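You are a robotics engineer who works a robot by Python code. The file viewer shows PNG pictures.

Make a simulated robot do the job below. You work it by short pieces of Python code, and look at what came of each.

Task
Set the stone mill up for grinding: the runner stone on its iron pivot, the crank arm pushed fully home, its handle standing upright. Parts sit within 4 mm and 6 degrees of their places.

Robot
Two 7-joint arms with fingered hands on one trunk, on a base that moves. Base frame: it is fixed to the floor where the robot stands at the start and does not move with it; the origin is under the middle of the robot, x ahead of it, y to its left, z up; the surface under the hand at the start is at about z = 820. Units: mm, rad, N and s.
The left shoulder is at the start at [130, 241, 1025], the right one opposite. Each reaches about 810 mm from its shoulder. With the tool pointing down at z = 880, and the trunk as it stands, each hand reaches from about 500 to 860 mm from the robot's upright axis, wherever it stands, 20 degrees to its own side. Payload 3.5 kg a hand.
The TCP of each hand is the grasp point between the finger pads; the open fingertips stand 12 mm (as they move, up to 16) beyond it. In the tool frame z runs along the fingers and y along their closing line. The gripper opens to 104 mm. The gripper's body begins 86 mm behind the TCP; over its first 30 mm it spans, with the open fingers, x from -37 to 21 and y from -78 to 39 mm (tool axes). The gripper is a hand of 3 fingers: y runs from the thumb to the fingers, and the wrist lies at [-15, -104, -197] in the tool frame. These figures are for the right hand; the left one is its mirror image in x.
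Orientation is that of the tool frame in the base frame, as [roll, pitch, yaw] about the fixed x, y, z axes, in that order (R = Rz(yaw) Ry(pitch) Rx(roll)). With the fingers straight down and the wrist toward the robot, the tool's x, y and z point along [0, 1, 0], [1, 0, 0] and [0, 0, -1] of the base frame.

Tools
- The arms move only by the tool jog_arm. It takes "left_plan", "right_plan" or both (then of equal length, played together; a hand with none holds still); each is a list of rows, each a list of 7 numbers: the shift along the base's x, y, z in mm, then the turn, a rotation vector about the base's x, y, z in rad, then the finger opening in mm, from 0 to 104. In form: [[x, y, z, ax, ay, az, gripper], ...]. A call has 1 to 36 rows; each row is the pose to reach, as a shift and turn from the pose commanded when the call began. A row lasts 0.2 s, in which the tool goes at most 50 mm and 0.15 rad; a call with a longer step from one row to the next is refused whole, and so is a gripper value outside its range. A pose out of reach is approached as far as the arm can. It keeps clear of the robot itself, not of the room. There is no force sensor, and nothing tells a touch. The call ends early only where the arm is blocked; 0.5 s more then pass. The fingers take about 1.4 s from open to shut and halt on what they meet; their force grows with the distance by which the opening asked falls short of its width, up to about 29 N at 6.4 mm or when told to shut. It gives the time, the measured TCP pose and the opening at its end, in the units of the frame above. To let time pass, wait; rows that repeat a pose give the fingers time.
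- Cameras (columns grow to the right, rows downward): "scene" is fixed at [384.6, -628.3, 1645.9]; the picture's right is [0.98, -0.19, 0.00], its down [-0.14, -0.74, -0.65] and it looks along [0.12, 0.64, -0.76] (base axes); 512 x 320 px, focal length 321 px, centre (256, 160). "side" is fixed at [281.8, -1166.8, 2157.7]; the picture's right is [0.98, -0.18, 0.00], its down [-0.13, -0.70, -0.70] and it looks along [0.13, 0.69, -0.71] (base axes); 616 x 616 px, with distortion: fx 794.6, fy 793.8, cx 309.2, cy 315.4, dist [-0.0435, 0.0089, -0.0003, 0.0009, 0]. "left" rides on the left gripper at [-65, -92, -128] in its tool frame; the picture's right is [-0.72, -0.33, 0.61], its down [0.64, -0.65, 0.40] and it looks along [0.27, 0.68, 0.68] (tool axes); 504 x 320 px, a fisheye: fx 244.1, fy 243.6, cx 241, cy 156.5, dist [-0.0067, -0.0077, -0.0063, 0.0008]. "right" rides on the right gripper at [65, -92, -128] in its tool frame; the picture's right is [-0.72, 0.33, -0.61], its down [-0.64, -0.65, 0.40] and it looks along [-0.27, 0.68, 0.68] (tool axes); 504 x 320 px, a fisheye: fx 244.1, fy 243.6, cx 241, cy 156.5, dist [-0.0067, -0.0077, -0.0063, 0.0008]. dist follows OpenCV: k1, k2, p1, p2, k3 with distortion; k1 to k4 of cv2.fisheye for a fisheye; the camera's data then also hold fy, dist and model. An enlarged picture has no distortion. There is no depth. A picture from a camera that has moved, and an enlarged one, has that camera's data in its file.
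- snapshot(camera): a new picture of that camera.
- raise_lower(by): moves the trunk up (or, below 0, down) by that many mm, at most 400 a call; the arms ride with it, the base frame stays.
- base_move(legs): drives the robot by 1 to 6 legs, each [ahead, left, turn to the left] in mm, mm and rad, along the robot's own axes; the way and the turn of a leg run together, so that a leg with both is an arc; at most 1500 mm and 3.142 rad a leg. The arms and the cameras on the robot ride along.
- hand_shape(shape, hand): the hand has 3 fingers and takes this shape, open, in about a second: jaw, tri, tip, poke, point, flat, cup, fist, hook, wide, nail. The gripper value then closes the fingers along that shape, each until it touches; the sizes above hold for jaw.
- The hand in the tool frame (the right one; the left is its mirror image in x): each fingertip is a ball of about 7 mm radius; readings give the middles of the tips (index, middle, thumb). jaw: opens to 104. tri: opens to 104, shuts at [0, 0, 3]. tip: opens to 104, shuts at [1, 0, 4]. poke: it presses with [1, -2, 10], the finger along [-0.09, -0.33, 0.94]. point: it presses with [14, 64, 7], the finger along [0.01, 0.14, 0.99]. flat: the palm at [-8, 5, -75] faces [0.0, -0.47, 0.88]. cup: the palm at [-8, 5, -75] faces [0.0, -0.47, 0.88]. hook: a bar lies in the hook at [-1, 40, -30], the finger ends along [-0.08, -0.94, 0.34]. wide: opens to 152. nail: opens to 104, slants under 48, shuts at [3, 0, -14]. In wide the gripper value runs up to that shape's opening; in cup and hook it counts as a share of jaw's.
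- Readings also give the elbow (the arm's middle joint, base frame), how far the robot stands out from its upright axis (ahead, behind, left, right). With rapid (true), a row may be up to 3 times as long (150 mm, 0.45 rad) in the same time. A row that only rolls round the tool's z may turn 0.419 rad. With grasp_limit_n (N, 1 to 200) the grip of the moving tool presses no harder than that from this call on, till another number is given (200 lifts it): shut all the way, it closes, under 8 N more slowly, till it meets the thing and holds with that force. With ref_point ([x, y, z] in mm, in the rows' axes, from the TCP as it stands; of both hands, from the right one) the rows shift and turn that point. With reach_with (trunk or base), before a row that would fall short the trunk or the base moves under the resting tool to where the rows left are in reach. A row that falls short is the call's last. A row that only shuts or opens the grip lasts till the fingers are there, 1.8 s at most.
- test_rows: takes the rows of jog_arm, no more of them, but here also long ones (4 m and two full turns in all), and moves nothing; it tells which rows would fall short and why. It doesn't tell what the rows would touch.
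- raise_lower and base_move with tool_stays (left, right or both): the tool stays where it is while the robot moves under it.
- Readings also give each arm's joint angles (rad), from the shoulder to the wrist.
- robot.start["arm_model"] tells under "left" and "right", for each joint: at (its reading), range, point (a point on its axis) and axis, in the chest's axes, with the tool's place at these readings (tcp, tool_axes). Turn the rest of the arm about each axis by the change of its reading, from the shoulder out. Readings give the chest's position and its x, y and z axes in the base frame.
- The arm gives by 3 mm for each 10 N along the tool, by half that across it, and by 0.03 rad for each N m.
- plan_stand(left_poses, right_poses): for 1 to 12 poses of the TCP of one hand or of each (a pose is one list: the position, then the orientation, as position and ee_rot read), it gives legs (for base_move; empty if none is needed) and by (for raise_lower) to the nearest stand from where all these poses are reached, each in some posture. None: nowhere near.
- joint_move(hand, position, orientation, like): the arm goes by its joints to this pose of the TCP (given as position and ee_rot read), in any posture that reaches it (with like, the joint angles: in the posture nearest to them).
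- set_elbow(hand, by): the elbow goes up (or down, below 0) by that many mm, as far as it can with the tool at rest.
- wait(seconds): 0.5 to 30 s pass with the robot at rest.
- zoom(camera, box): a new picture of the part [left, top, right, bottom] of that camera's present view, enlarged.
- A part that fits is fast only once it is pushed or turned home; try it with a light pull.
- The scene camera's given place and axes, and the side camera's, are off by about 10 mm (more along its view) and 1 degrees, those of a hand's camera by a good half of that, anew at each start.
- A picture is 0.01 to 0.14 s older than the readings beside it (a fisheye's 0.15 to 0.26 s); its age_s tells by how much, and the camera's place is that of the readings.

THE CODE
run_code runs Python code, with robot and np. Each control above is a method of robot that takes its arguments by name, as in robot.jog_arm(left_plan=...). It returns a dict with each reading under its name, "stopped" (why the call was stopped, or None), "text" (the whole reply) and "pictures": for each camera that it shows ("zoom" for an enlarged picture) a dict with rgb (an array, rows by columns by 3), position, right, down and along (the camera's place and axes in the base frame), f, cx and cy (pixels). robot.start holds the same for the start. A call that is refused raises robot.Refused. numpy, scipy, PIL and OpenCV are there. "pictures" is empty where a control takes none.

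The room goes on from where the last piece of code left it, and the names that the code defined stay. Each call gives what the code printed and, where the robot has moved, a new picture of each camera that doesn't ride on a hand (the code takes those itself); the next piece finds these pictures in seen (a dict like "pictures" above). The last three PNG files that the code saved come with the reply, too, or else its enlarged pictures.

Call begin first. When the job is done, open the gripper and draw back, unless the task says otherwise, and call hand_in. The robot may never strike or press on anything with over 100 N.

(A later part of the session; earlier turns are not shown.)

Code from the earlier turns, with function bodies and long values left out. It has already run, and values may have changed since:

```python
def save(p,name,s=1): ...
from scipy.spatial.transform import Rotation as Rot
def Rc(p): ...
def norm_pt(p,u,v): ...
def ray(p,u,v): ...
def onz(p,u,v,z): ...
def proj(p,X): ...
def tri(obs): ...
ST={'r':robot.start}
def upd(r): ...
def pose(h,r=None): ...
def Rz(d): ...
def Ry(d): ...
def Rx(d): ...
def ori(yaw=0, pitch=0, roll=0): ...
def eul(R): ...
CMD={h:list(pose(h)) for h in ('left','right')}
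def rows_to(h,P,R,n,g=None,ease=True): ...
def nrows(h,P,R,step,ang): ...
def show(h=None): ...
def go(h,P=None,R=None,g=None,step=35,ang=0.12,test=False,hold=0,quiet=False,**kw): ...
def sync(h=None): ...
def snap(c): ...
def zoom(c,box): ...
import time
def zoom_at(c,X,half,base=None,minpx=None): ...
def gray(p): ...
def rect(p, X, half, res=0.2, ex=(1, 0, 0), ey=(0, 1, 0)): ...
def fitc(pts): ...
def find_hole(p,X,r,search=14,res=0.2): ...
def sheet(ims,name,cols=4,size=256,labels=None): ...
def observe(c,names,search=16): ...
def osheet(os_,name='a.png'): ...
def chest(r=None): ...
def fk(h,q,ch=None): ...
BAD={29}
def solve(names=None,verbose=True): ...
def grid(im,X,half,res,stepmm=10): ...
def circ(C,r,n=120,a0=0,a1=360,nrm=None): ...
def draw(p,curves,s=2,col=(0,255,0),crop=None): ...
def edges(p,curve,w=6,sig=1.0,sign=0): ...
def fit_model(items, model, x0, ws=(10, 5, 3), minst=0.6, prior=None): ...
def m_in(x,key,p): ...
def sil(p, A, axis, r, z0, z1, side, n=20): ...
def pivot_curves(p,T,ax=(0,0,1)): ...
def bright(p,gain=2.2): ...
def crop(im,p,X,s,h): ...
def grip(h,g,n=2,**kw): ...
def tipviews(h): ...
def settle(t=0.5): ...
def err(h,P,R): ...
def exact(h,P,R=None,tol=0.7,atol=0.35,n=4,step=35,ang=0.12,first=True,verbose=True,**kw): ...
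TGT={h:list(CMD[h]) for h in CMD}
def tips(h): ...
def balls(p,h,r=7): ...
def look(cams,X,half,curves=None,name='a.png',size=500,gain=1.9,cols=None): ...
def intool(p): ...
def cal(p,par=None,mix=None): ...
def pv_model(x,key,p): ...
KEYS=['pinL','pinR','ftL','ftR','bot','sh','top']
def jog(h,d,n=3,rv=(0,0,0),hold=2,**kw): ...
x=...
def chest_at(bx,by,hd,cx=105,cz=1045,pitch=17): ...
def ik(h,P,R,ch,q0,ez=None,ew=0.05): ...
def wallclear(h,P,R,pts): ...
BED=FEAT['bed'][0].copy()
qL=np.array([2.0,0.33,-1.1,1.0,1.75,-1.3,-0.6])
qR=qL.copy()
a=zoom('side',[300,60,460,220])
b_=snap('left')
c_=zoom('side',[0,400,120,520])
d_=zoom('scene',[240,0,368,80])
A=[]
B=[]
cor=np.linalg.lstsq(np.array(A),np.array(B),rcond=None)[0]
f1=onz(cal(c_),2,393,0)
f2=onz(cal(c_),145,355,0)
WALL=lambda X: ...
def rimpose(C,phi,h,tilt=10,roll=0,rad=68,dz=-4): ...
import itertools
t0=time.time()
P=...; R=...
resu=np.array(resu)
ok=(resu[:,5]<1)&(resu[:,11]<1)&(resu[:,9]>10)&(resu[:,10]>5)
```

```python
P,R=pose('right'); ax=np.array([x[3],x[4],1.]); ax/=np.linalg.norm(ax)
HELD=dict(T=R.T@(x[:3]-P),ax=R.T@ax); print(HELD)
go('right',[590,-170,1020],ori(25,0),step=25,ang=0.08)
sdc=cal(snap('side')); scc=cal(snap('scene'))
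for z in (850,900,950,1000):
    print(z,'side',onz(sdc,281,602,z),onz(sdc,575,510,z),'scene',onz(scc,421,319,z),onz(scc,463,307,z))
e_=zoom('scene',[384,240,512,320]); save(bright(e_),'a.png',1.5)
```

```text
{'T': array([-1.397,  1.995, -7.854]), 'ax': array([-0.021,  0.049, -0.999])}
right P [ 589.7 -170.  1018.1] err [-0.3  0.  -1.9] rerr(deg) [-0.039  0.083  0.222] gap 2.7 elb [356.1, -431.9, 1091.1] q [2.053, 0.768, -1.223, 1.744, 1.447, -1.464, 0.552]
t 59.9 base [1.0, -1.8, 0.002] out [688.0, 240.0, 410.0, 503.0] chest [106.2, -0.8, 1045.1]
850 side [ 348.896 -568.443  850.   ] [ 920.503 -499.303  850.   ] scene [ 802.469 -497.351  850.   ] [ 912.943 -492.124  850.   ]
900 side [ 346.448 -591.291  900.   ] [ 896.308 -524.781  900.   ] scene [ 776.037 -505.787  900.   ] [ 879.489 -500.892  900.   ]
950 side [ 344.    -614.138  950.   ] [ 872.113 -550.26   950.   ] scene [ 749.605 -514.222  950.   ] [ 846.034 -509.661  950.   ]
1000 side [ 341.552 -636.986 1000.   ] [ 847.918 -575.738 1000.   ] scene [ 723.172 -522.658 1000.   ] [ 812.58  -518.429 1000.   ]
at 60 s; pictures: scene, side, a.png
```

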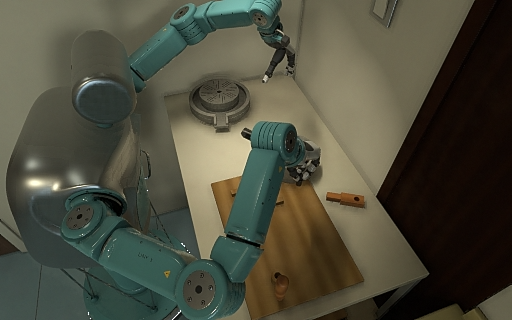

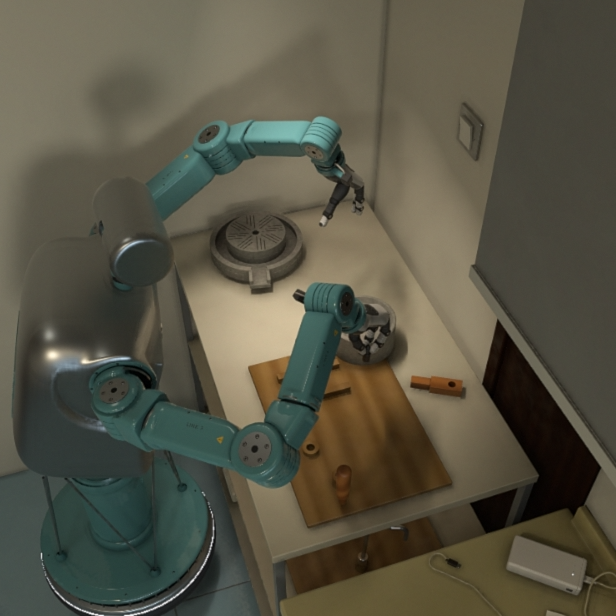

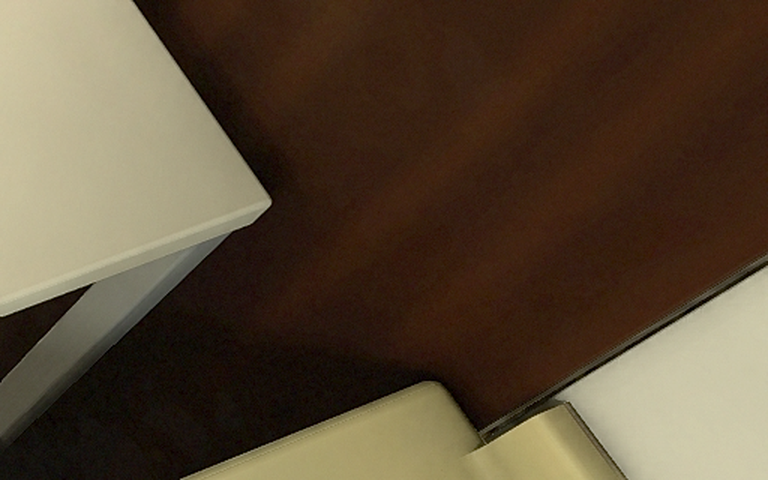

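```python
def base_now(): 
    b=ST['r']['robot x, y, heading']; return np.array([b[0],b[1],0.]),np.degrees(b[2])
def base_go(legs,**kw):
    b0,h0=base_now(); off={h:(CMD[h][0]-pose(h)[0],CMD[h][1]@pose(h)[1].T) for h in CMD}
    r=upd(robot.base_move(legs=[[float(v) for v in l] for l in legs],**kw))
    b1,h1=base_now(); D=Rz(h1-h0)
    for h in CMD:
        P,R=pose(h); CMD[h]=[P+D@off[h][0],D@off[h][1]@D.T@R]; TGT[h]=list(CMD[h])
    print(r['text'].split('\n')[0]); show(); clear(); return r
def clear():
    for h in ('left',):
        P,T,pts=fk(h,ST['r'][h+'_joint angles']); w=wallclear(h,P,T,pts); w['tips']=WALL(tips(h)).min()-10
        print(h,'wall clearance',{k:int(v) for k,v in w.items()})
    return w
r=base_go([[16,-108,0]])
print(r['text'])
```

```text
time: 61.5
left P [ 636.8   83.1 1058.4] err [ 0.201 -0.6   -0.4  ] rerr(deg) [-0.134 -0.108 -0.095] gap 103.6 elb [389.9, 239.6, 1170.5] q [2.349, 0.447, -1.559, 1.208, 1.518, -1.847, 1.309]
right P [ 605.6 -273.6 1018. ] err [-0.3   -0.001 -1.9  ] rerr(deg) [-0.039  0.083  0.222] gap 2.7 elb [369.4, -536.7, 1089.6] q [2.053, 0.766, -1.223, 1.744, 1.447, -1.464, 0.552]
t 61.5 base [14.6, -103.7, 0.004] out [688.0, 240.0, 411.0, 503.0] chest [121.5, -105.2, 1044.5]
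left wall clearance {'sh': 259, 'el': 187, 'wr': 387, 'cam': 505, 'tips': 403}
time: 61.5
left_position: [636.8, 83.1, 1058.4]
left_ee_rot: [-2.88, 0.003, 2.18]
left_finger_gap: 103.6
left_shape: jaw
left_fingertips: [[-6.5, 59.2, 3.4], [10.4, 59.6, 4.5], [0.2, -59.7, 1.7]]
left_joint angles: [2.349, 0.447, -1.559, 1.208, 1.518, -1.847, 1.309]
left_elbow: [389.9, 239.6, 1170.5]
right_position: [605.6, -273.6, 1018.0]
right_ee_rot: [-3.14, 0.0, 2.009]
right_finger_gap: 2.7
right_shape: tri
right_fingertips: [[9.5, 6.1, 3.8], [-8.6, 8.8, 4.4], [0.2, -10.3, 3.4]]
right_joint angles: [2.053, 0.766, -1.223, 1.744, 1.447, -1.464, 0.552]
right_elbow: [369.4, -536.7, 1089.6]
trunk travel left (down, up): [-138.0, 616.0]
robot x, y, heading: [14.6, -103.7, 0.004]
stands out: [688.0, 240.0, 411.0, 503.0]
chest position: [121.5, -105.2, 1044.5]
chest axes: [[0.9565, -0.0003, -0.2918], [0.0002, 1.0, -0.0003], [0.2918, 0.0002, 0.9565]]
at 61 s; pictures: scene, side
```

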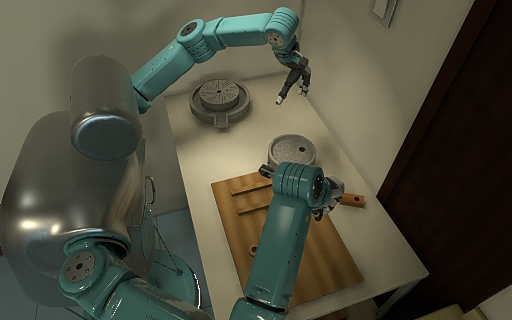

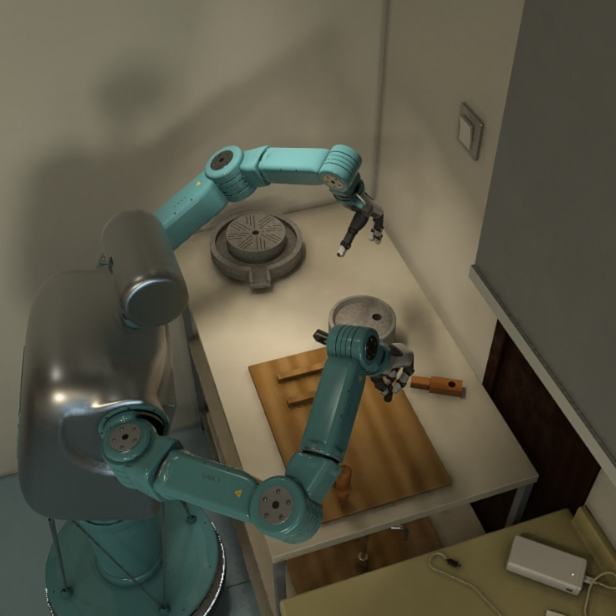

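```python
def rob2w(p):
    b,h=base_now(); return b+Rz(h)@np.array(p,float)
def w2rob(p):
    b,h=base_now(); return Rz(-h)@(np.array(p,float)-b)
def elbow(h,by):
    r=upd(robot.set_elbow(hand=h,by=float(by))); show(h); clear(); return r
go('left',rob2w([550,90,1050]),ori(-30,0),g=60); clear()
go('left',rob2w([470,0,1040]),ori(-70,10),test=True)
go('left',rob2w([470,0,1040]),ori(-70,10)); clear()
r=elbow('left',-100); print(r['text'][:300])
for h in ('left','right'): print(h,w2rob(ST['r'][h+'_elbow']))
```

```text
left P [ 563.6  -12.6 1051.5] err [-0.636 -1.099  1.5  ] rerr(deg) [-0.074  0.215 -0.069] gap 59.8 elb [379.1, 291.0, 1142.0] q [2.264, 0.637, -1.356, 1.785, 1.581, -1.428, 0.693]
t 64.7 base [14.8, -104.1, 0.004] out [642.0, 240.0, 465.0, 503.0] chest [121.0, -106.9, 1042.1]
left wall clearance {'sh': 261, 'el': 135, 'wr': 398, 'cam': 504, 'tips': 501}
every row is in reach
left fingertips at the last pose, as now bent (base frame): [[491.0, -139.0, 1043.0], [507.0, -133.0, 1043.0], [472.0, -67.0, 1031.0]]
left P [ 483.4 -103.2 1039.1] err [-1.396 -0.98  -0.9  ] rerr(deg) [ 0.124 -0.016 -0.405] gap 59.8 elb [396.7, 281.2, 1101.7] q [2.068, 0.595, -1.189, 1.957, 1.745, -1.154, 0.241]
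t 66.8 base [14.7, -104.1, 0.004] out [643.0, 240.0, 456.0, 503.0] chest [121.4, -106.4, 1045.0]
left wall clearance {'sh': 260, 'el': 147, 'wr': 417, 'cam': 493, 'tips': 568}
left P [ 483.2 -103.1 1039.4] err [-1.596 -0.88  -0.6  ] rerr(deg) [-0.042  0.107 -0.348] gap 59.8 elb [429.2, 217.0, 1008.7] q [1.682, 0.339, -0.684, 1.957, 1.463, -1.611, 0.257]
t 68.0 base [14.7, -104.1, 0.004] out [643.0, 240.0, 393.0, 503.0] chest [121.2, -106.4, 1044.9]
left wall clearance {'sh': 260, 'el': 214, 'wr': 417, 'cam': 493, 'tips': 568}
time: 68.0
left_position: [483.2, -103.1, 1039.4]
left_ee_rot: [2.967, 0.002, 0.343]
left_finger_gap: 59.8
left_shape: jaw
left_fingertips: [[-5.6, 37.5, 3.9], [10.6, 37.1, 3.7], [0.2, -37.1, 2.6]]
left_joint angles: [1.682, 0.339, -0.684, 1.957, 1.463, -1.611, 0.257]
left_elbow: [429.2, 217.0, 1008
left [ 415.781  319.439 1008.7  ]
right [ 352.162 -435.112 1092.4  ]
at 68 s; pictures: scene, side
```

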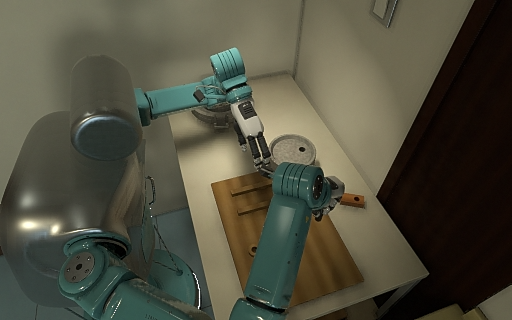

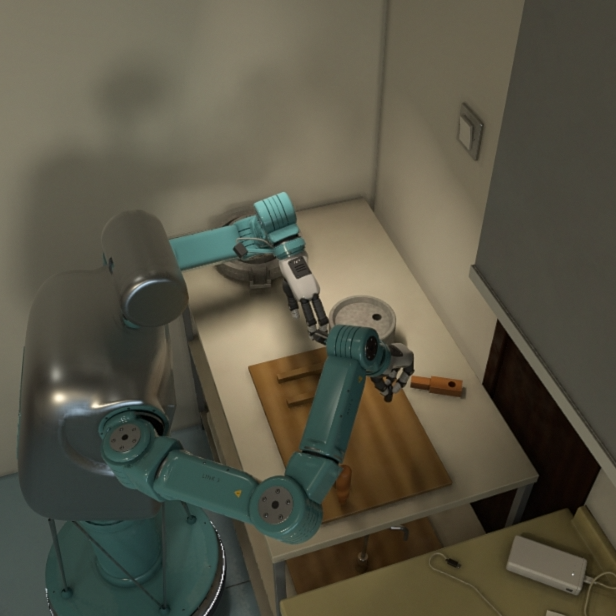

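```python
ch=chest(); q0=np.array(ST['r']['left_joint angles'])
for Pr,o in [([400,100,1400],(-50,50)),([350,60,1400],(-70,60)),([330,40,1350],(-80,50)),([400,150,1500],(-50,80)),([330,100,1500],(-70,80))]:
    for ez in (1100,1200,1300):
        q_,e,pts,m=ik('left',rob2w(Pr),ori(*o),ch,q0,ez,0.02); el=w2rob(pts[3]); wr=w2rob(pts[5])
        print(Pr,o,'e%.1f m%.2f'%(e,m),'el',np.round(el),'r %.0f'%np.hypot(*el[:2]),'wr',np.round(wr),'r %.0f'%np.hypot(*wr[:2]),q_)
```

```text
[400, 100, 1400] (-50, 50) e0.0 m0.18 el [ 380.  307. 1190.] r 488 wr [ 272.  277. 1447.] r 389 [ 2.308  0.246 -0.115  1.658  1.218 -1.822  0.48 ]
[400, 100, 1400] (-50, 50) e0.0 m0.53 el [ 332.  392. 1199.] r 514 wr [ 272.  277. 1447.] r 389 [ 2.433  0.589 -0.53   1.658  1.557 -1.44   0.551]
[400, 100, 1400] (-50, 50) e0.0 m0.00 el [ 220.  451. 1233.] r 502 wr [ 272.  277. 1447.] r 389 [ 2.967  0.875 -1.39   1.657  2.064 -0.934  0.419]
[350, 60, 1400] (-70, 60) e0.0 m0.48 el [ 400.  301. 1153.] r 501 wr [ 289.  275. 1408.] r 399 [ 2.164  0.221 -0.067  1.806  1.407 -1.524  0.521]
[350, 60, 1400] (-70, 60) e0.0 m0.51 el [ 304.  438. 1181.] r 533 wr [ 289.  275. 1408.] r 399 [ 2.454  0.795 -0.781  1.805  1.944 -0.855  0.446]
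[350, 60, 1400] (-70, 60) e0.1 m0.15 el [ 238.  463. 1208.] r 521 wr [ 289.  275. 1408.] r 399 [ 2.818  0.935 -1.299  1.805  2.335 -0.606  0.209]
[330, 40, 1350] (-80, 50) e0.0 m0.36 el [ 412.  269. 1137.] r 492 wr [ 308.  258. 1397.] r 401 [ 2.102  0.111 -0.026  1.822  1.541 -1.645  0.485]
[330, 40, 1350] (-80, 50) e0.0 m0.57 el [ 319.  428. 1175.] r 534 wr [ 308.  258. 1397.] r 401 [ 2.399  0.754 -0.784  1.821  2.166 -0.925  0.273]
[330, 40, 1350] (-80, 50) e0.0 m0.54 el [ 312.  432. 1178.] r 533 wr [ 308.  258. 1397.] r 401 [ 2.428  0.774 -0.83   1.821  2.202 -0.9    0.25 ]
[400, 150, 1500] (-50, 80) e0.0 m0.70 el [ 364.  373. 1170.] r 521 wr [ 276.  323. 1431.] r 425 [ 2.269  0.488 -0.197  1.691  1.196 -1.231  0.496]
[400, 150, 1500] (-50, 80) e0.0 m0.41 el [ 274.  458. 1186.] r 534 wr [ 276.  323. 1431.] r 425 [ 2.561  0.889 -0.838  1.69   1.544 -0.748  0.612]
[400, 150, 1500] (-50, 80) e0.0 m0.00 el [ 208.  476. 1207.] r 520 wr [ 276.  323. 1431.] r 425 [ 2.967  1.002 -1.423  1.69   1.821 -0.469  0.557]
[330, 100, 1500] (-70, 80) e0.0 m0.70 el [ 373.  351. 1174.] r 512 wr [ 272.  305. 1431.] r 409 [ 2.268  0.406 -0.166  1.713  1.4   -1.121  0.569]
[330, 100, 1500] (-70, 80) e0.0 m0.54 el [ 314.  428. 1183.] r 530 wr [ 272.  305. 1431.] r 409 [ 2.424  0.736 -0.591  1.712  1.704 -0.74   0.578]
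[330, 100, 1500] (-70, 80) e0.1 m0.31 el [ 262.  458. 1197.] r 528 wr [ 272.  305. 1431.] r 409 [ 2.654  0.896 -0.972  1.712  1.988 -0.508  0.467]
at 68 s; pictures: none, as the robot has not moved
```

```python
go('left',rob2w([455,35,1040]),ori(-70,10)); clear()
print(w2rob(ST['r']['left_elbow']))
def base_to(x,y,hd,turn_first=None):
    b,h=base_now(); d=Rz(-h)@(np.array([x,y,0])-b); legs=[]
    if np.hypot(*d[:2])>2: legs.append([d[0],d[1],0])
    if abs(hd-h)>0.3: legs.append([0,0,np.radians(hd-h)])
    return base_go(legs)
base_go([[0,0,np.radians(20)]])
base_to(22,-185,35)
el=w2rob(ST['r']['left_elbow']); print(el,np.hypot(*el[:2]),WALL(base_now()[0]))
a=zoom('side',[0,250,366,616]); save(bright(a,1.6),'a.png',1.5)
```

```text
left P [ 467.3  -66.5 1038.9] err [-2.256  0.78  -1.1  ] rerr(deg) [-0.111 -0.04  -0.29 ] gap 59.8 elb [419.4, 244.7, 998.9] q [1.646, 0.424, -0.6, 2.049, 1.531, -1.655, 0.265]
t 68.8 base [14.7, -104.1, 0.004] out [643.0, 240.0, 421.0, 503.0] chest [121.5, -106.7, 1043.4]
left wall clearance {'sh': 261, 'el': 187, 'wr': 379, 'cam': 455, 'tips': 530}
[406.092 347.178 998.9  ]
time: 70.3
left P [ 429.    80.5 1039.4] err [-2.387 -0.007 -1.1  ] rerr(deg) [-0.092 -0.074 -0.29 ] gap 59.8 elb [283.4, 356.4, 998.2] q [1.648, 0.422, -0.602, 2.047, 1.532, -1.656, 0.267]
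right P [ 628.7  -69.8 1018.8] err [ 1.485 -2.13  -1.1  ] rerr(deg) [-0.024  0.024  0.222] gap 3.3 elb [492.6, -394.2, 1087.5] q [2.061, 0.768, -1.232, 1.742, 1.452, -1.461, 0.553]
t 70.3 base [13.9, -105.7, 0.34] out [643.0, 240.0, 420.0, 503.0] chest [114.8, -71.1, 1043.7]
left wall clearance {'sh': 222, 'el': 56, 'wr': 241, 'cam': 339, 'tips': 384}
time: 72.5
left P [ 372.1  104.8 1041.1] err [-2.299 -0.644 -1.1  ] rerr(deg) [-0.068 -0.096 -0.29 ] gap 59.8 elb [156.7, 330.9, 999.5] q [1.648, 0.422, -0.602, 2.047, 1.532, -1.656, 0.267]
right P [ 604.4   12.6 1018.2] err [ 2.    -1.657 -1.1  ] rerr(deg) [-0.03   0.017  0.222] gap 3.0 elb [561.2, -335.6, 1091.8] q [2.061, 0.768, -1.232, 1.744, 1.452, -1.461, 0.553]
t 72.5 base [23.1, -181.5, 0.61] out [643.0, 240.0, 421.0, 503.0] chest [110.9, -124.4, 1044.4]
left wall clearance {'sh': 291, 'el': 65, 'wr': 229, 'cam': 340, 'tips': 359}
[403.042 343.453 999.5  ] 529.5306601132743 634.3946057055807
at 73 s; pictures: scene, side, a.png
```

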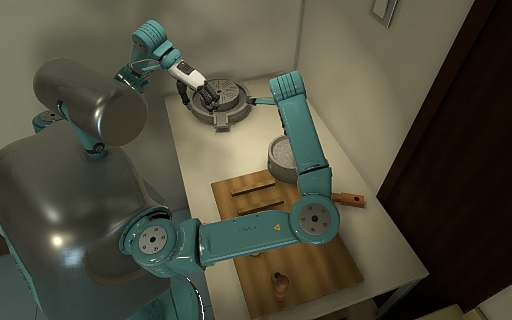

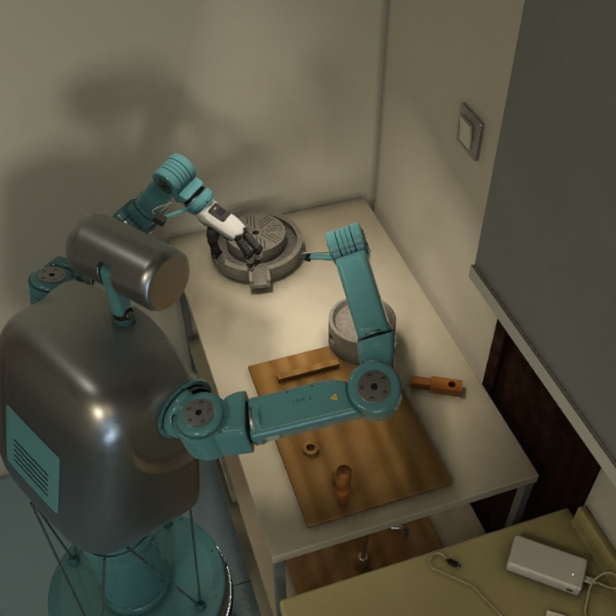

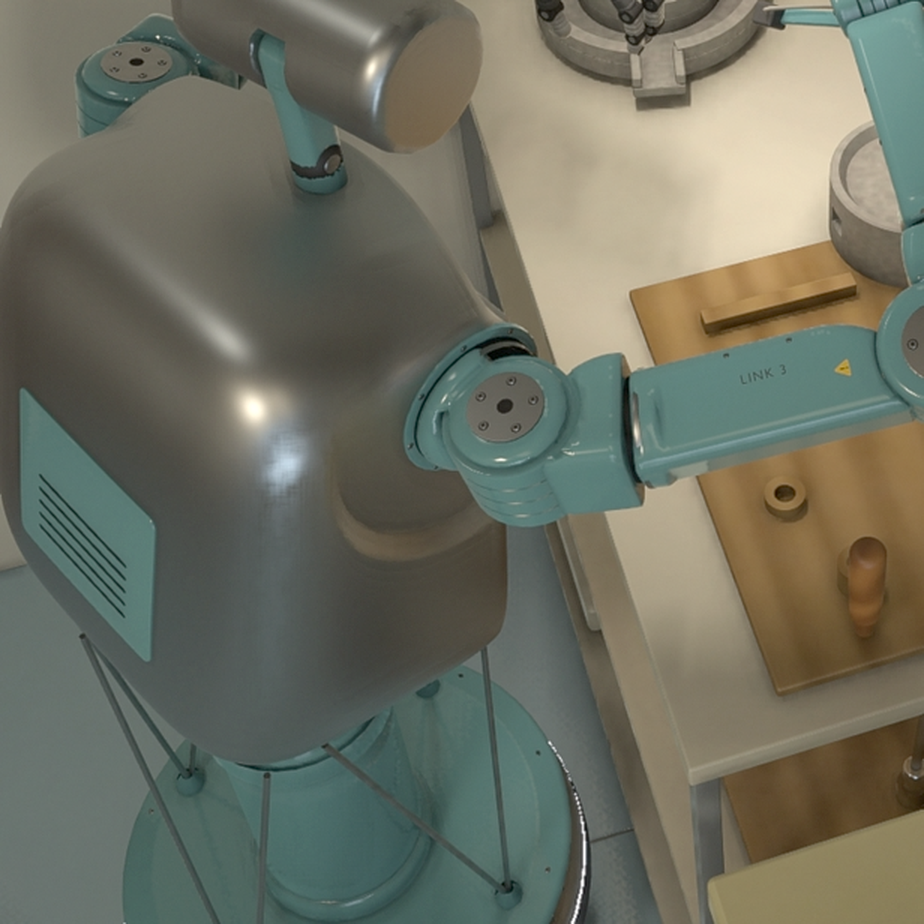

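```python
elbow('left',-40); el=w2rob(ST['r']['left_elbow']); print(el,np.hypot(*el[:2]))
base_go([[0,0,np.radians(15)]])
base_go([[0,0,np.radians(15)]])
print(w2rob(BED))
go('right',[BED[0],BED[1],975],ori(85,0),test=True)
```

```text
left P [ 372.3  104.6 1041.2] err [-2.099 -0.844 -1.   ] rerr(deg) [-0.261 -0.17  -0.233] gap 59.8 elb [197.7, 289.5, 962.7] q [1.52, 0.204, -0.391, 2.047, 1.382, -1.918, 0.234]
t 73.4 base [23.1, -181.5, 0.612] out [643.0, 240.0, 353.0, 504.0] chest [111.1, -126.0, 1044.2]
left wall clearance {'sh': 293, 'el': 114, 'wr': 231, 'cam': 341, 'tips': 359}
[413.502 285.205 962.7  ] 502.32077400800375
time: 74.9
left P [ 287.6  183.2 1040.3] err [-1.826 -1.335 -1.   ] rerr(deg) [-0.211 -0.229 -0.233] gap 59.8 elb [69.7, 317.2, 964.5] q [1.522, 0.206, -0.394, 2.047, 1.382, -1.918, 0.236]
right P [ 535.2  155.2 1019.1] err [ 2.565 -1.16  -1.1  ] rerr(deg) [-0.033  0.009  0.222] gap 3.0 elb [583.3, -194.5, 1094.3] q [2.059, 0.768, -1.234, 1.744, 1.452, -1.459, 0.553]
t 74.9 base [27.0, -181.6, 0.861] out [643.0, 240.0, 354.0, 503.0] chest [91.5, -104.7, 1044.9]
left wall clearance {'sh': 301, 'el': 68, 'wr': 167, 'cam': 284, 'tips': 278}
time: 76.3
left P [ 181.1  239.3 1039.6] err [-1.397 -1.779 -1.   ] rerr(deg) [-0.141 -0.278 -0.233] gap 59.8 elb [-63.8, 312.6, 963.0] q [1.522, 0.206, -0.393, 2.049, 1.382, -1.918, 0.236]
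right P [ 426.5  277.6 1018.3] err [ 2.783 -0.423 -1.1  ] rerr(deg) [-0.034 -0.     0.222] gap 3.0 elb [563.9, -49.0, 1091.1] q [2.059, 0.768, -1.234, 1.742, 1.452, -1.459, 0.553]
t 76.3 base [23.7, -185.9, 1.135] out [643.0, 240.0, 354.0, 503.0] chest [68.3, -90.0, 1045.2]
left wall clearance {'sh': 329, 'el': 58, 'wr': 131, 'cam': 249, 'tips': 218}
[ 686.551 -146.062  891.14 ]
every row is in reach
right fingertips at the last pose, as now bent (base frame): [[443.0, 380.0, 970.0], [461.0, 383.0, 970.0], [450.0, 366.0, 971.0]]
at 76 s; pictures: scene, side
```

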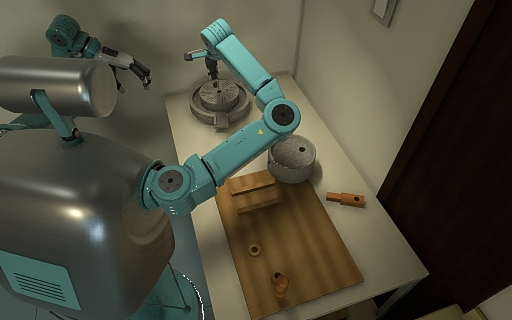

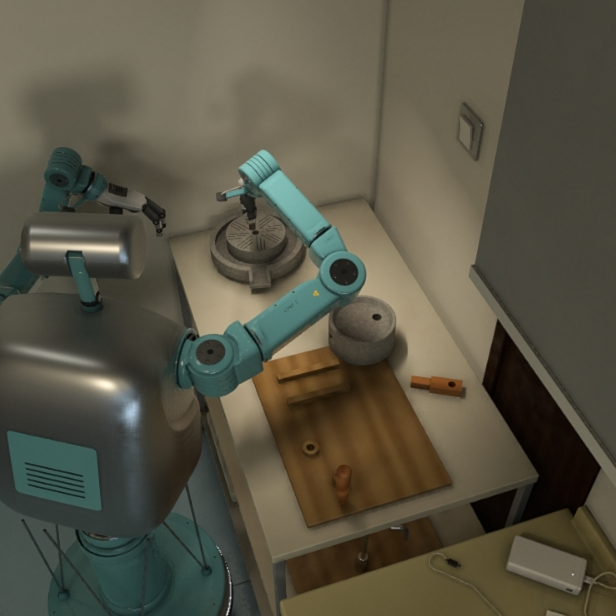

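```python
def align(a,b):
    a=a/np.linalg.norm(a); v=np.cross(a,b); s=np.linalg.norm(v)
    return np.eye(3) if s<1e-9 else Rot.from_rotvec(v/s*np.arctan2(s,a@b)).as_matrix()
def held_target(foot,yaw,L=43.5):
    R=ori(yaw,0); R=align(R@HELD['ax'],np.array([0,0,1.]))@R
    return np.array(foot)-R@(HELD['T']-L*HELD['ax']),R
P,R=held_target(BED+[0,0,28],55)
exact('right',P,R,step=25,ang=0.08,tol=1.0)
o1=observe('right',['bed'],12); o2=observe('left',['bed'],12); BAD|={o['i'] for o in o1+o2}
for o in o1+o2:
    print(o['cam'],onz(cal(o['p']),*proj(o['p'],o['X']),BED[2]),BED)
osheet(o1+o2,'b.png')
def held_x():
    P,R=pose('right'); a=R@HELD['ax']; return np.r_[P+R@HELD['T'],a[:2]/a[2]]
xh=held_x()
V=look(['right','side','scene','left'],BED+[0,0,30],45,lambda p:[pv_model(xh,k,p) for k in KEYS]+[circ(BED,8.3)])
```

```text
right at [441.7 372.6 953.4] rest [2.297 1.611 1.27 ] [0.071 0.068 0.012] cmd-meas [-3.312  2.127  2.132] elb [509.6, 35.0, 1083.9] gap 3.3
36 right bed [445.142 372.298 891.14 ] r 8.48 e 0.03
37 left bed [451.095 370.368 891.14 ] r 8.63 e 0.47
right [445.206 375.031 891.14 ] [445.926 374.824 891.14 ]
left [445.455 375.922 891.14 ] [445.926 374.824 891.14 ]
at 82 s; pictures: scene, side, b.png, a.png
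```

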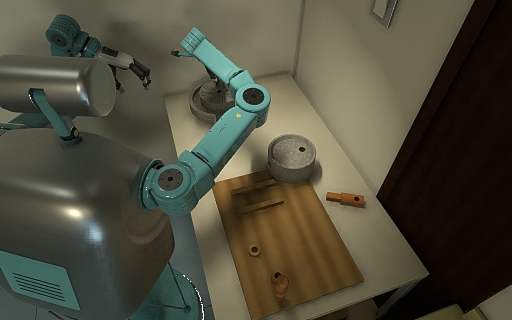

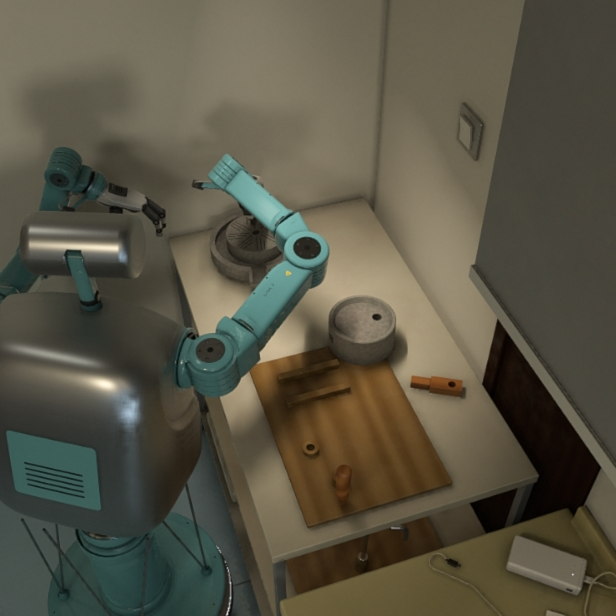

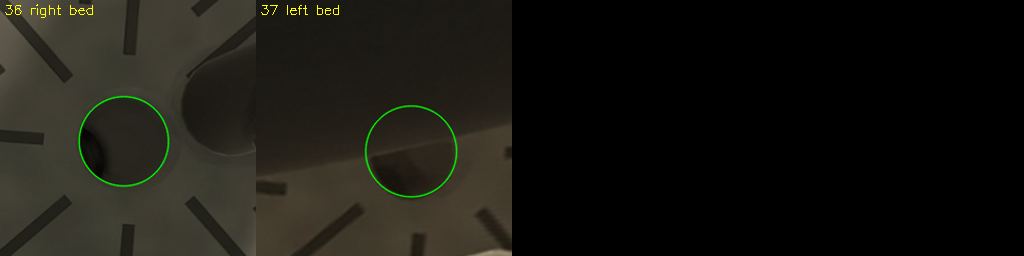

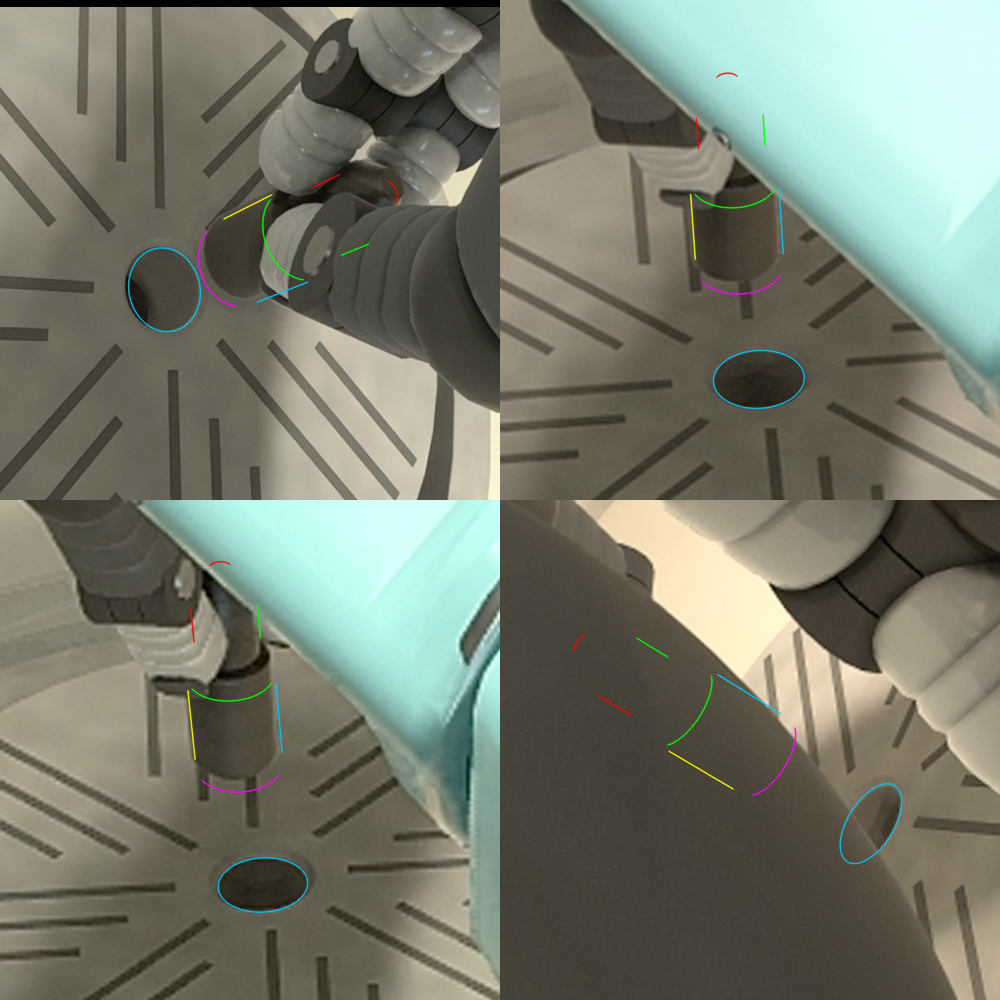

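```python
def shift_cam(p,Xobs,Xtrue):
    q=dict(p); q['position']=np.array(p['position'])+np.array(Xtrue)-np.array(Xobs); return q
def fit_pivot(V,x0,keys=None,hole=True,ws=(14,7,3,2),tw=60):
    W=[]
    for p in V:
        if hole and p['cam'] in('right','left'):
            Xn,rr,e,vis=find_hole(p,BED,8.4,4); print(p['cam'],'hole',Xn,round(rr,2),round(e,2))
            if e<0.15: p=shift_cam(p,Xn,BED)
        W.append(p)
    items=[]
    for p in W:
        ks=(keys or {}).get(p['cam'],['ftL','bot','top'] if p['cam']=='right' else ['ftL','ftR','bot','sh'])
        items+=[(p,k) for k in ks]
    x,e=fit_model(items,pv_model,x0,ws=ws,minst=0.3,prior=lambda x:(x[3:]-x0[3:])*tw)
    ax=np.r_[x[3:],1]; ax/=np.linalg.norm(ax); foot=x[:3]-43.5*ax
    print('foot-BED',foot-BED,'tilt deg',np.degrees(x[3:]),'res',e)
    ims=[]
    for p in W:
        X=foot+[0,0,8]; d=np.linalg.norm(X-p['position']); a_=(X-p['position'])@p['along']; s=250/(32*p['f']/a_*(d/a_)**.5)
        ims.append(crop(draw(bright(p,2.4),[pv_model(x,k,p) for k in KEYS]+[circ(BED,8.3)],s),p,X,s,250))
    sheet(ims,'a.png',len(ims),500)
    return x,foot,ax
x,foot,ax=fit_pivot(V[:3],xh+[0,0,1.5,0,0])
```

```text
right hole [445.226 375.002 891.14 ] 8.42 0.0
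foot-BED [-2.771 -1.044 29.947] tilt deg [-0.728  1.043] res 0.7527505348874464
at 82 s; pictures: a.png
```

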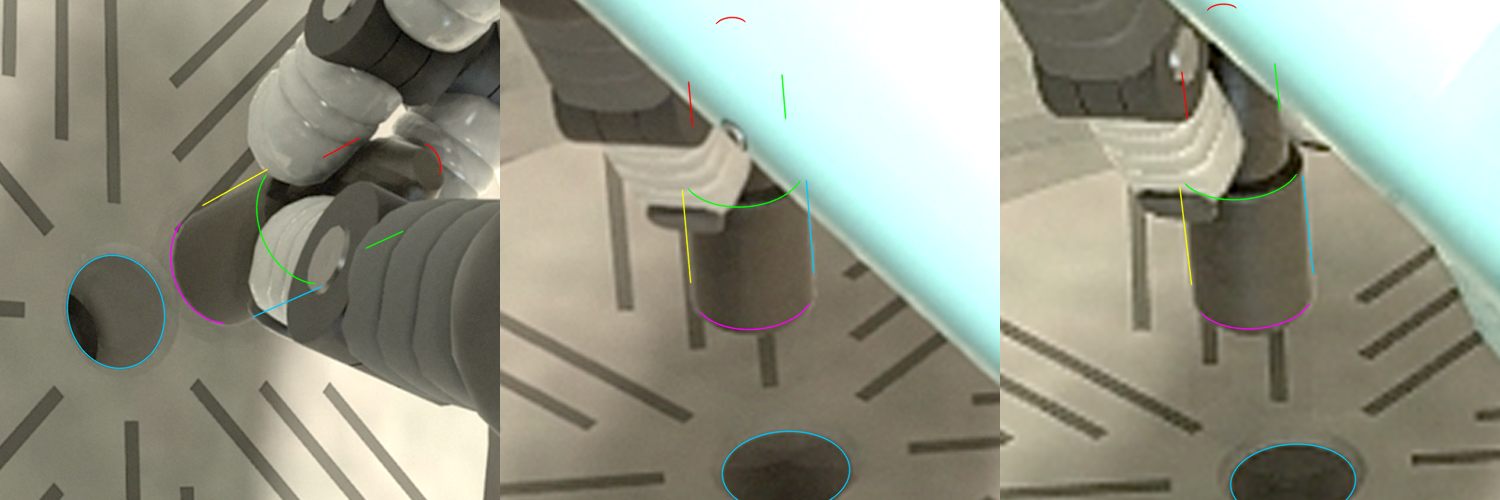

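```python
def rel_held():
    global HELD
    P,R=pose('right'); HELD=dict(T=R.T@(x[:3]-P),ax=R.T@ax); print(HELD)
rel_held()
rv=np.cross(ax,[0,0,1])*0.6
P,R=pose('right')
jog('right',np.array([2.8,1.0,-24])-np.cross(rv,foot-P),6,rv=rv,hold=3)
V=look(['right','side','scene'],BED+[0,0,20],40)
x,foot,ax=fit_pivot(V,held_x())
```

```text
{'T': array([  0.136,   2.673, -11.066]), 'ax': array([-0.002,  0.056, -0.998])}
right P [443.9 375.4 930.8] cmd-meas [-2.466 -0.026  0.73 ] rot [ 0.199  0.147 -0.378] gap 3.3
right hole [447.272 377.018 891.14 ] 9.86 0.24
foot-BED [0.538 1.191 5.152] tilt deg [-0.186  1.063] res 0.6083042294957696
at 84 s; pictures: scene, side, a.png
```

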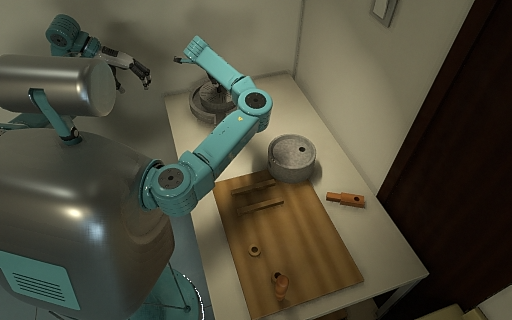

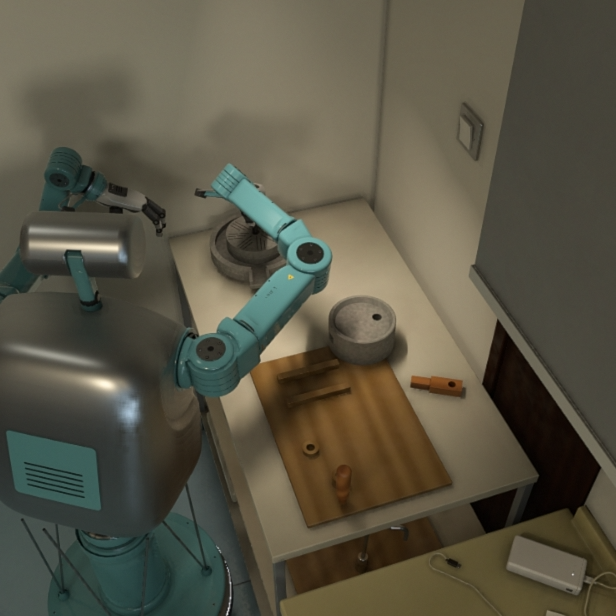

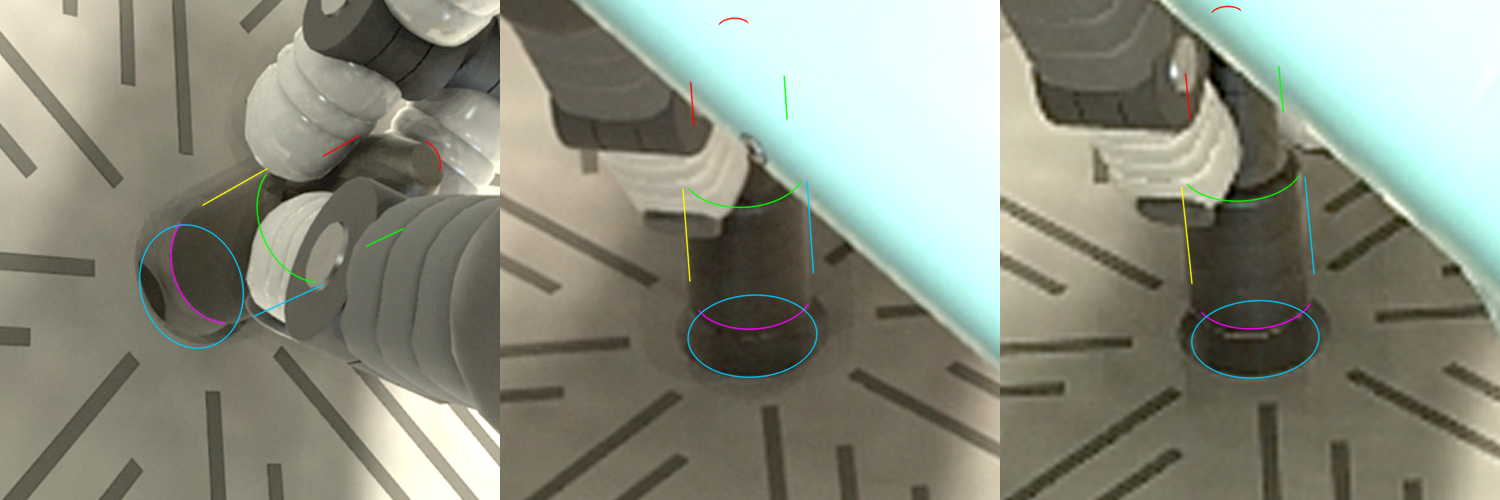

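```python
jog('right',[-0.2,-0.8,-3],2,hold=2)
jog('right',[0,0,-9],5,hold=3)
xh=held_x()
V=look(['right','side','scene'],BED+[0,0,12],32,lambda p:[pv_model(xh,k,p) for k in ['top']],gain=2.4,cols=3)
print(ST['r']['right_fingertips'])
```

```text
right P [445.3 375.2 927.6] cmd-meas [-4.066 -0.626  0.93 ] rot [ 0.199  0.147 -0.378] gap 3.3
right P [445.5 375.7 919.6] cmd-meas [-4.266 -1.126 -0.07 ] rot [ 0.199  0.147 -0.378] gap 3.3
[[8.7, 5.1, 2.9], [-9.1, 8.8, 4.0], [0.0, -9.1, 2.7]]
at 86 s; pictures: scene, side, a.png
```

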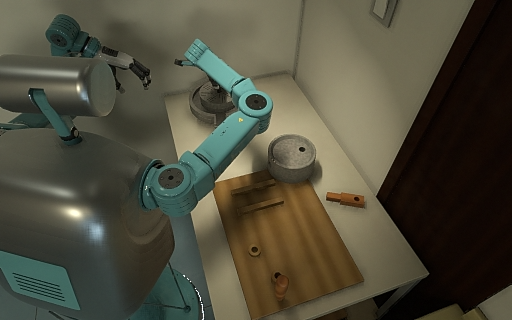

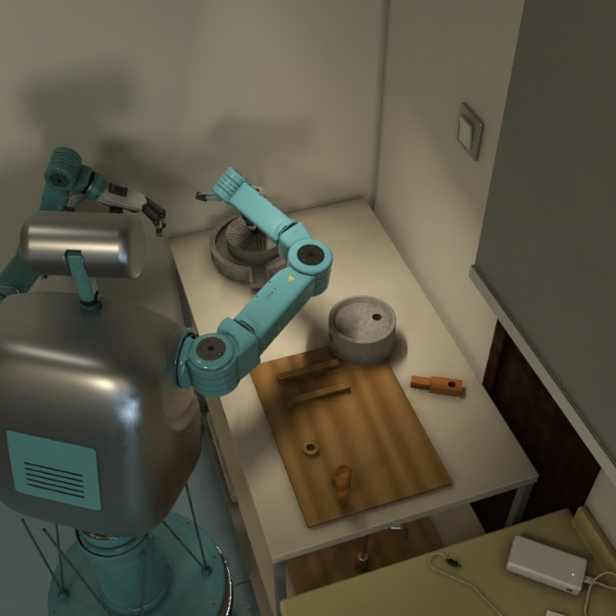

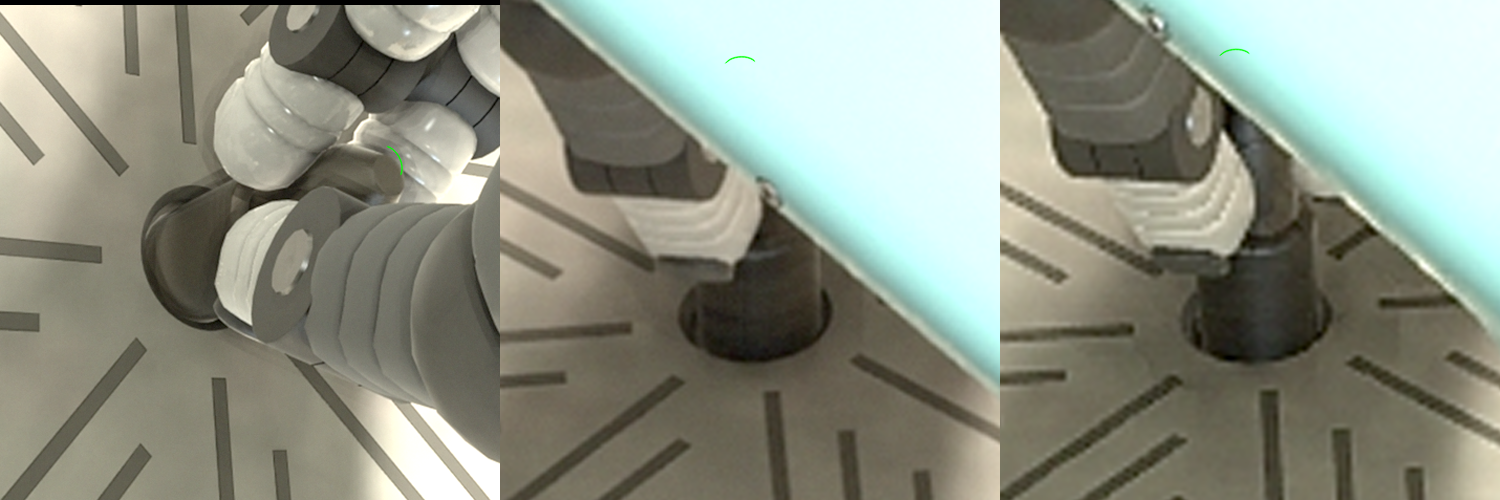

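```python
jog('right',[-0.7,0,-7],4,hold=2)
jog('right',[0,0,-7],4,hold=3)
xh=held_x()
V=look(['right','side','scene'],BED+[0,0,12],32,lambda p:[pv_model(xh,k,p) for k in ['top']],gain=2.4,cols=3)
print(ST['r']['right_fingertips'])
```

```text
right P [444.5 375.6 911.4] cmd-meas [-3.966 -1.026  1.13 ] rot [ 0.199  0.147 -0.378] gap 3.3
right P [443.4 373.5 904.6] cmd-meas [-2.866  1.074  0.93 ] rot [ 0.199  0.147 -0.378] gap 3.3
[[8.7, 5.1, 2.9], [-9.1, 8.8, 4.0], [0.0, -9.1, 2.7]]
at 89 s; pictures: scene, side, a.png
```

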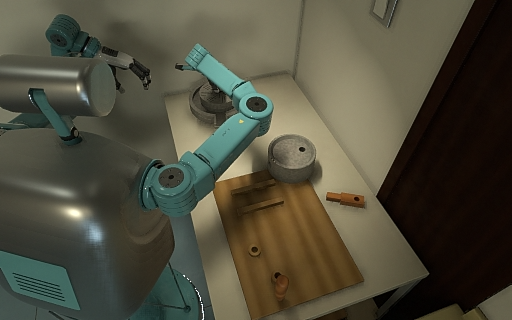

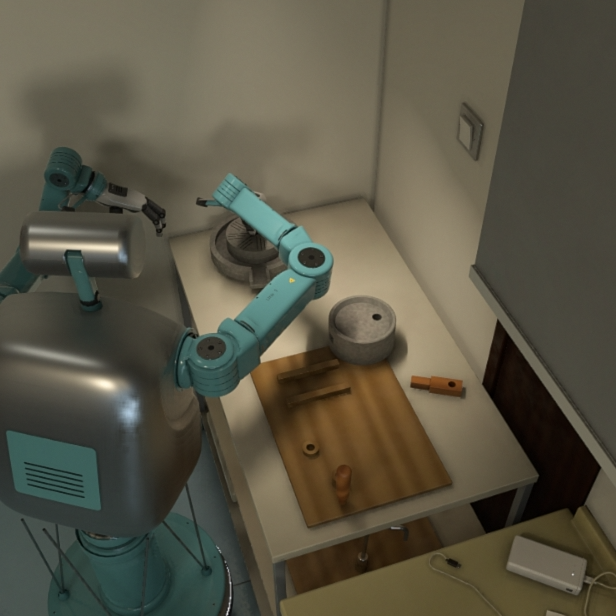

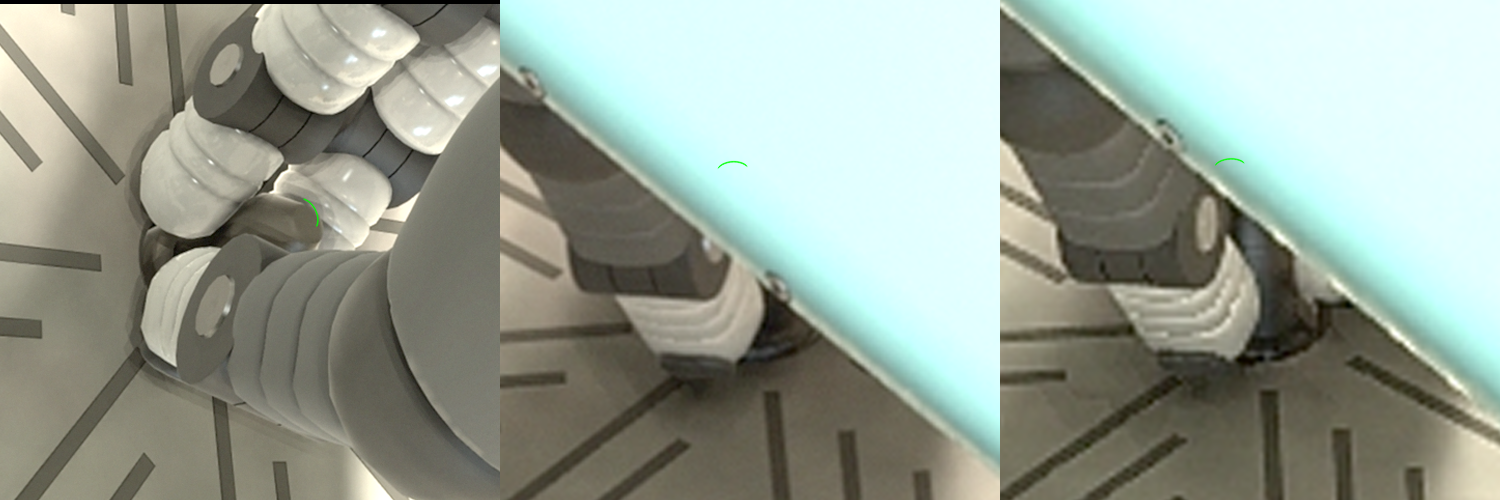

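```python
grip('right',26,n=3)
jog('right',[0,0,30],4)
go('right',[470,340,965],ori(85,0),step=20,ang=0.1); settle()
V=look(['right','side','scene'],BED+[0,0,12],32)
W=V
x0=np.r_[BED+[0,0,22.5],0,0]
x,e=fit_model([(p,k) for p in W for k in ['pinL','pinR','top']],pv_model,x0,ws=(8,4,2),prior=lambda x:x[3:]*100); print(x[:3]-BED,np.degrees(x[3:]),e)
V=look(['right','side','scene'],BED+[0,0,12],28,lambda p:[pv_model(x,k,p) for k in ['pinL','pinR','top','sh']],gain=2.2,cols=3)
```

```text
right ask 26 gap 26.0 tips [[8.7, 19.9, 3.5], [-9.2, 20.6, 4.6], [0.3, -22.4, 3.6]] P [444.2, 374.1, 906.3]
right P [442.2 373.4 935.2] cmd-meas [-1.666  1.174  0.33 ] rot [ 0.078  0.373 -0.208] gap 25.1
right P [474.6 339.  964.9] err [ 4.6 -1.  -0.1] rerr(deg) [ 0.009 -0.288  0.096] gap 25.1 elb [553.0, -21.1, 1068.4] q [1.95, 0.681, -1.292, 1.487, 1.323, -1.326, 0.456]
t 94.3 base [23.6, -185.8, 1.137] out [727.0, 240.0, 355.0, 482.0] chest [68.7, -91.4, 1045.2]
[ 0.012  1.988 21.362] [1.201 5.601] 0.20503062002243116
at 95 s; pictures: scene, side, a.png
```

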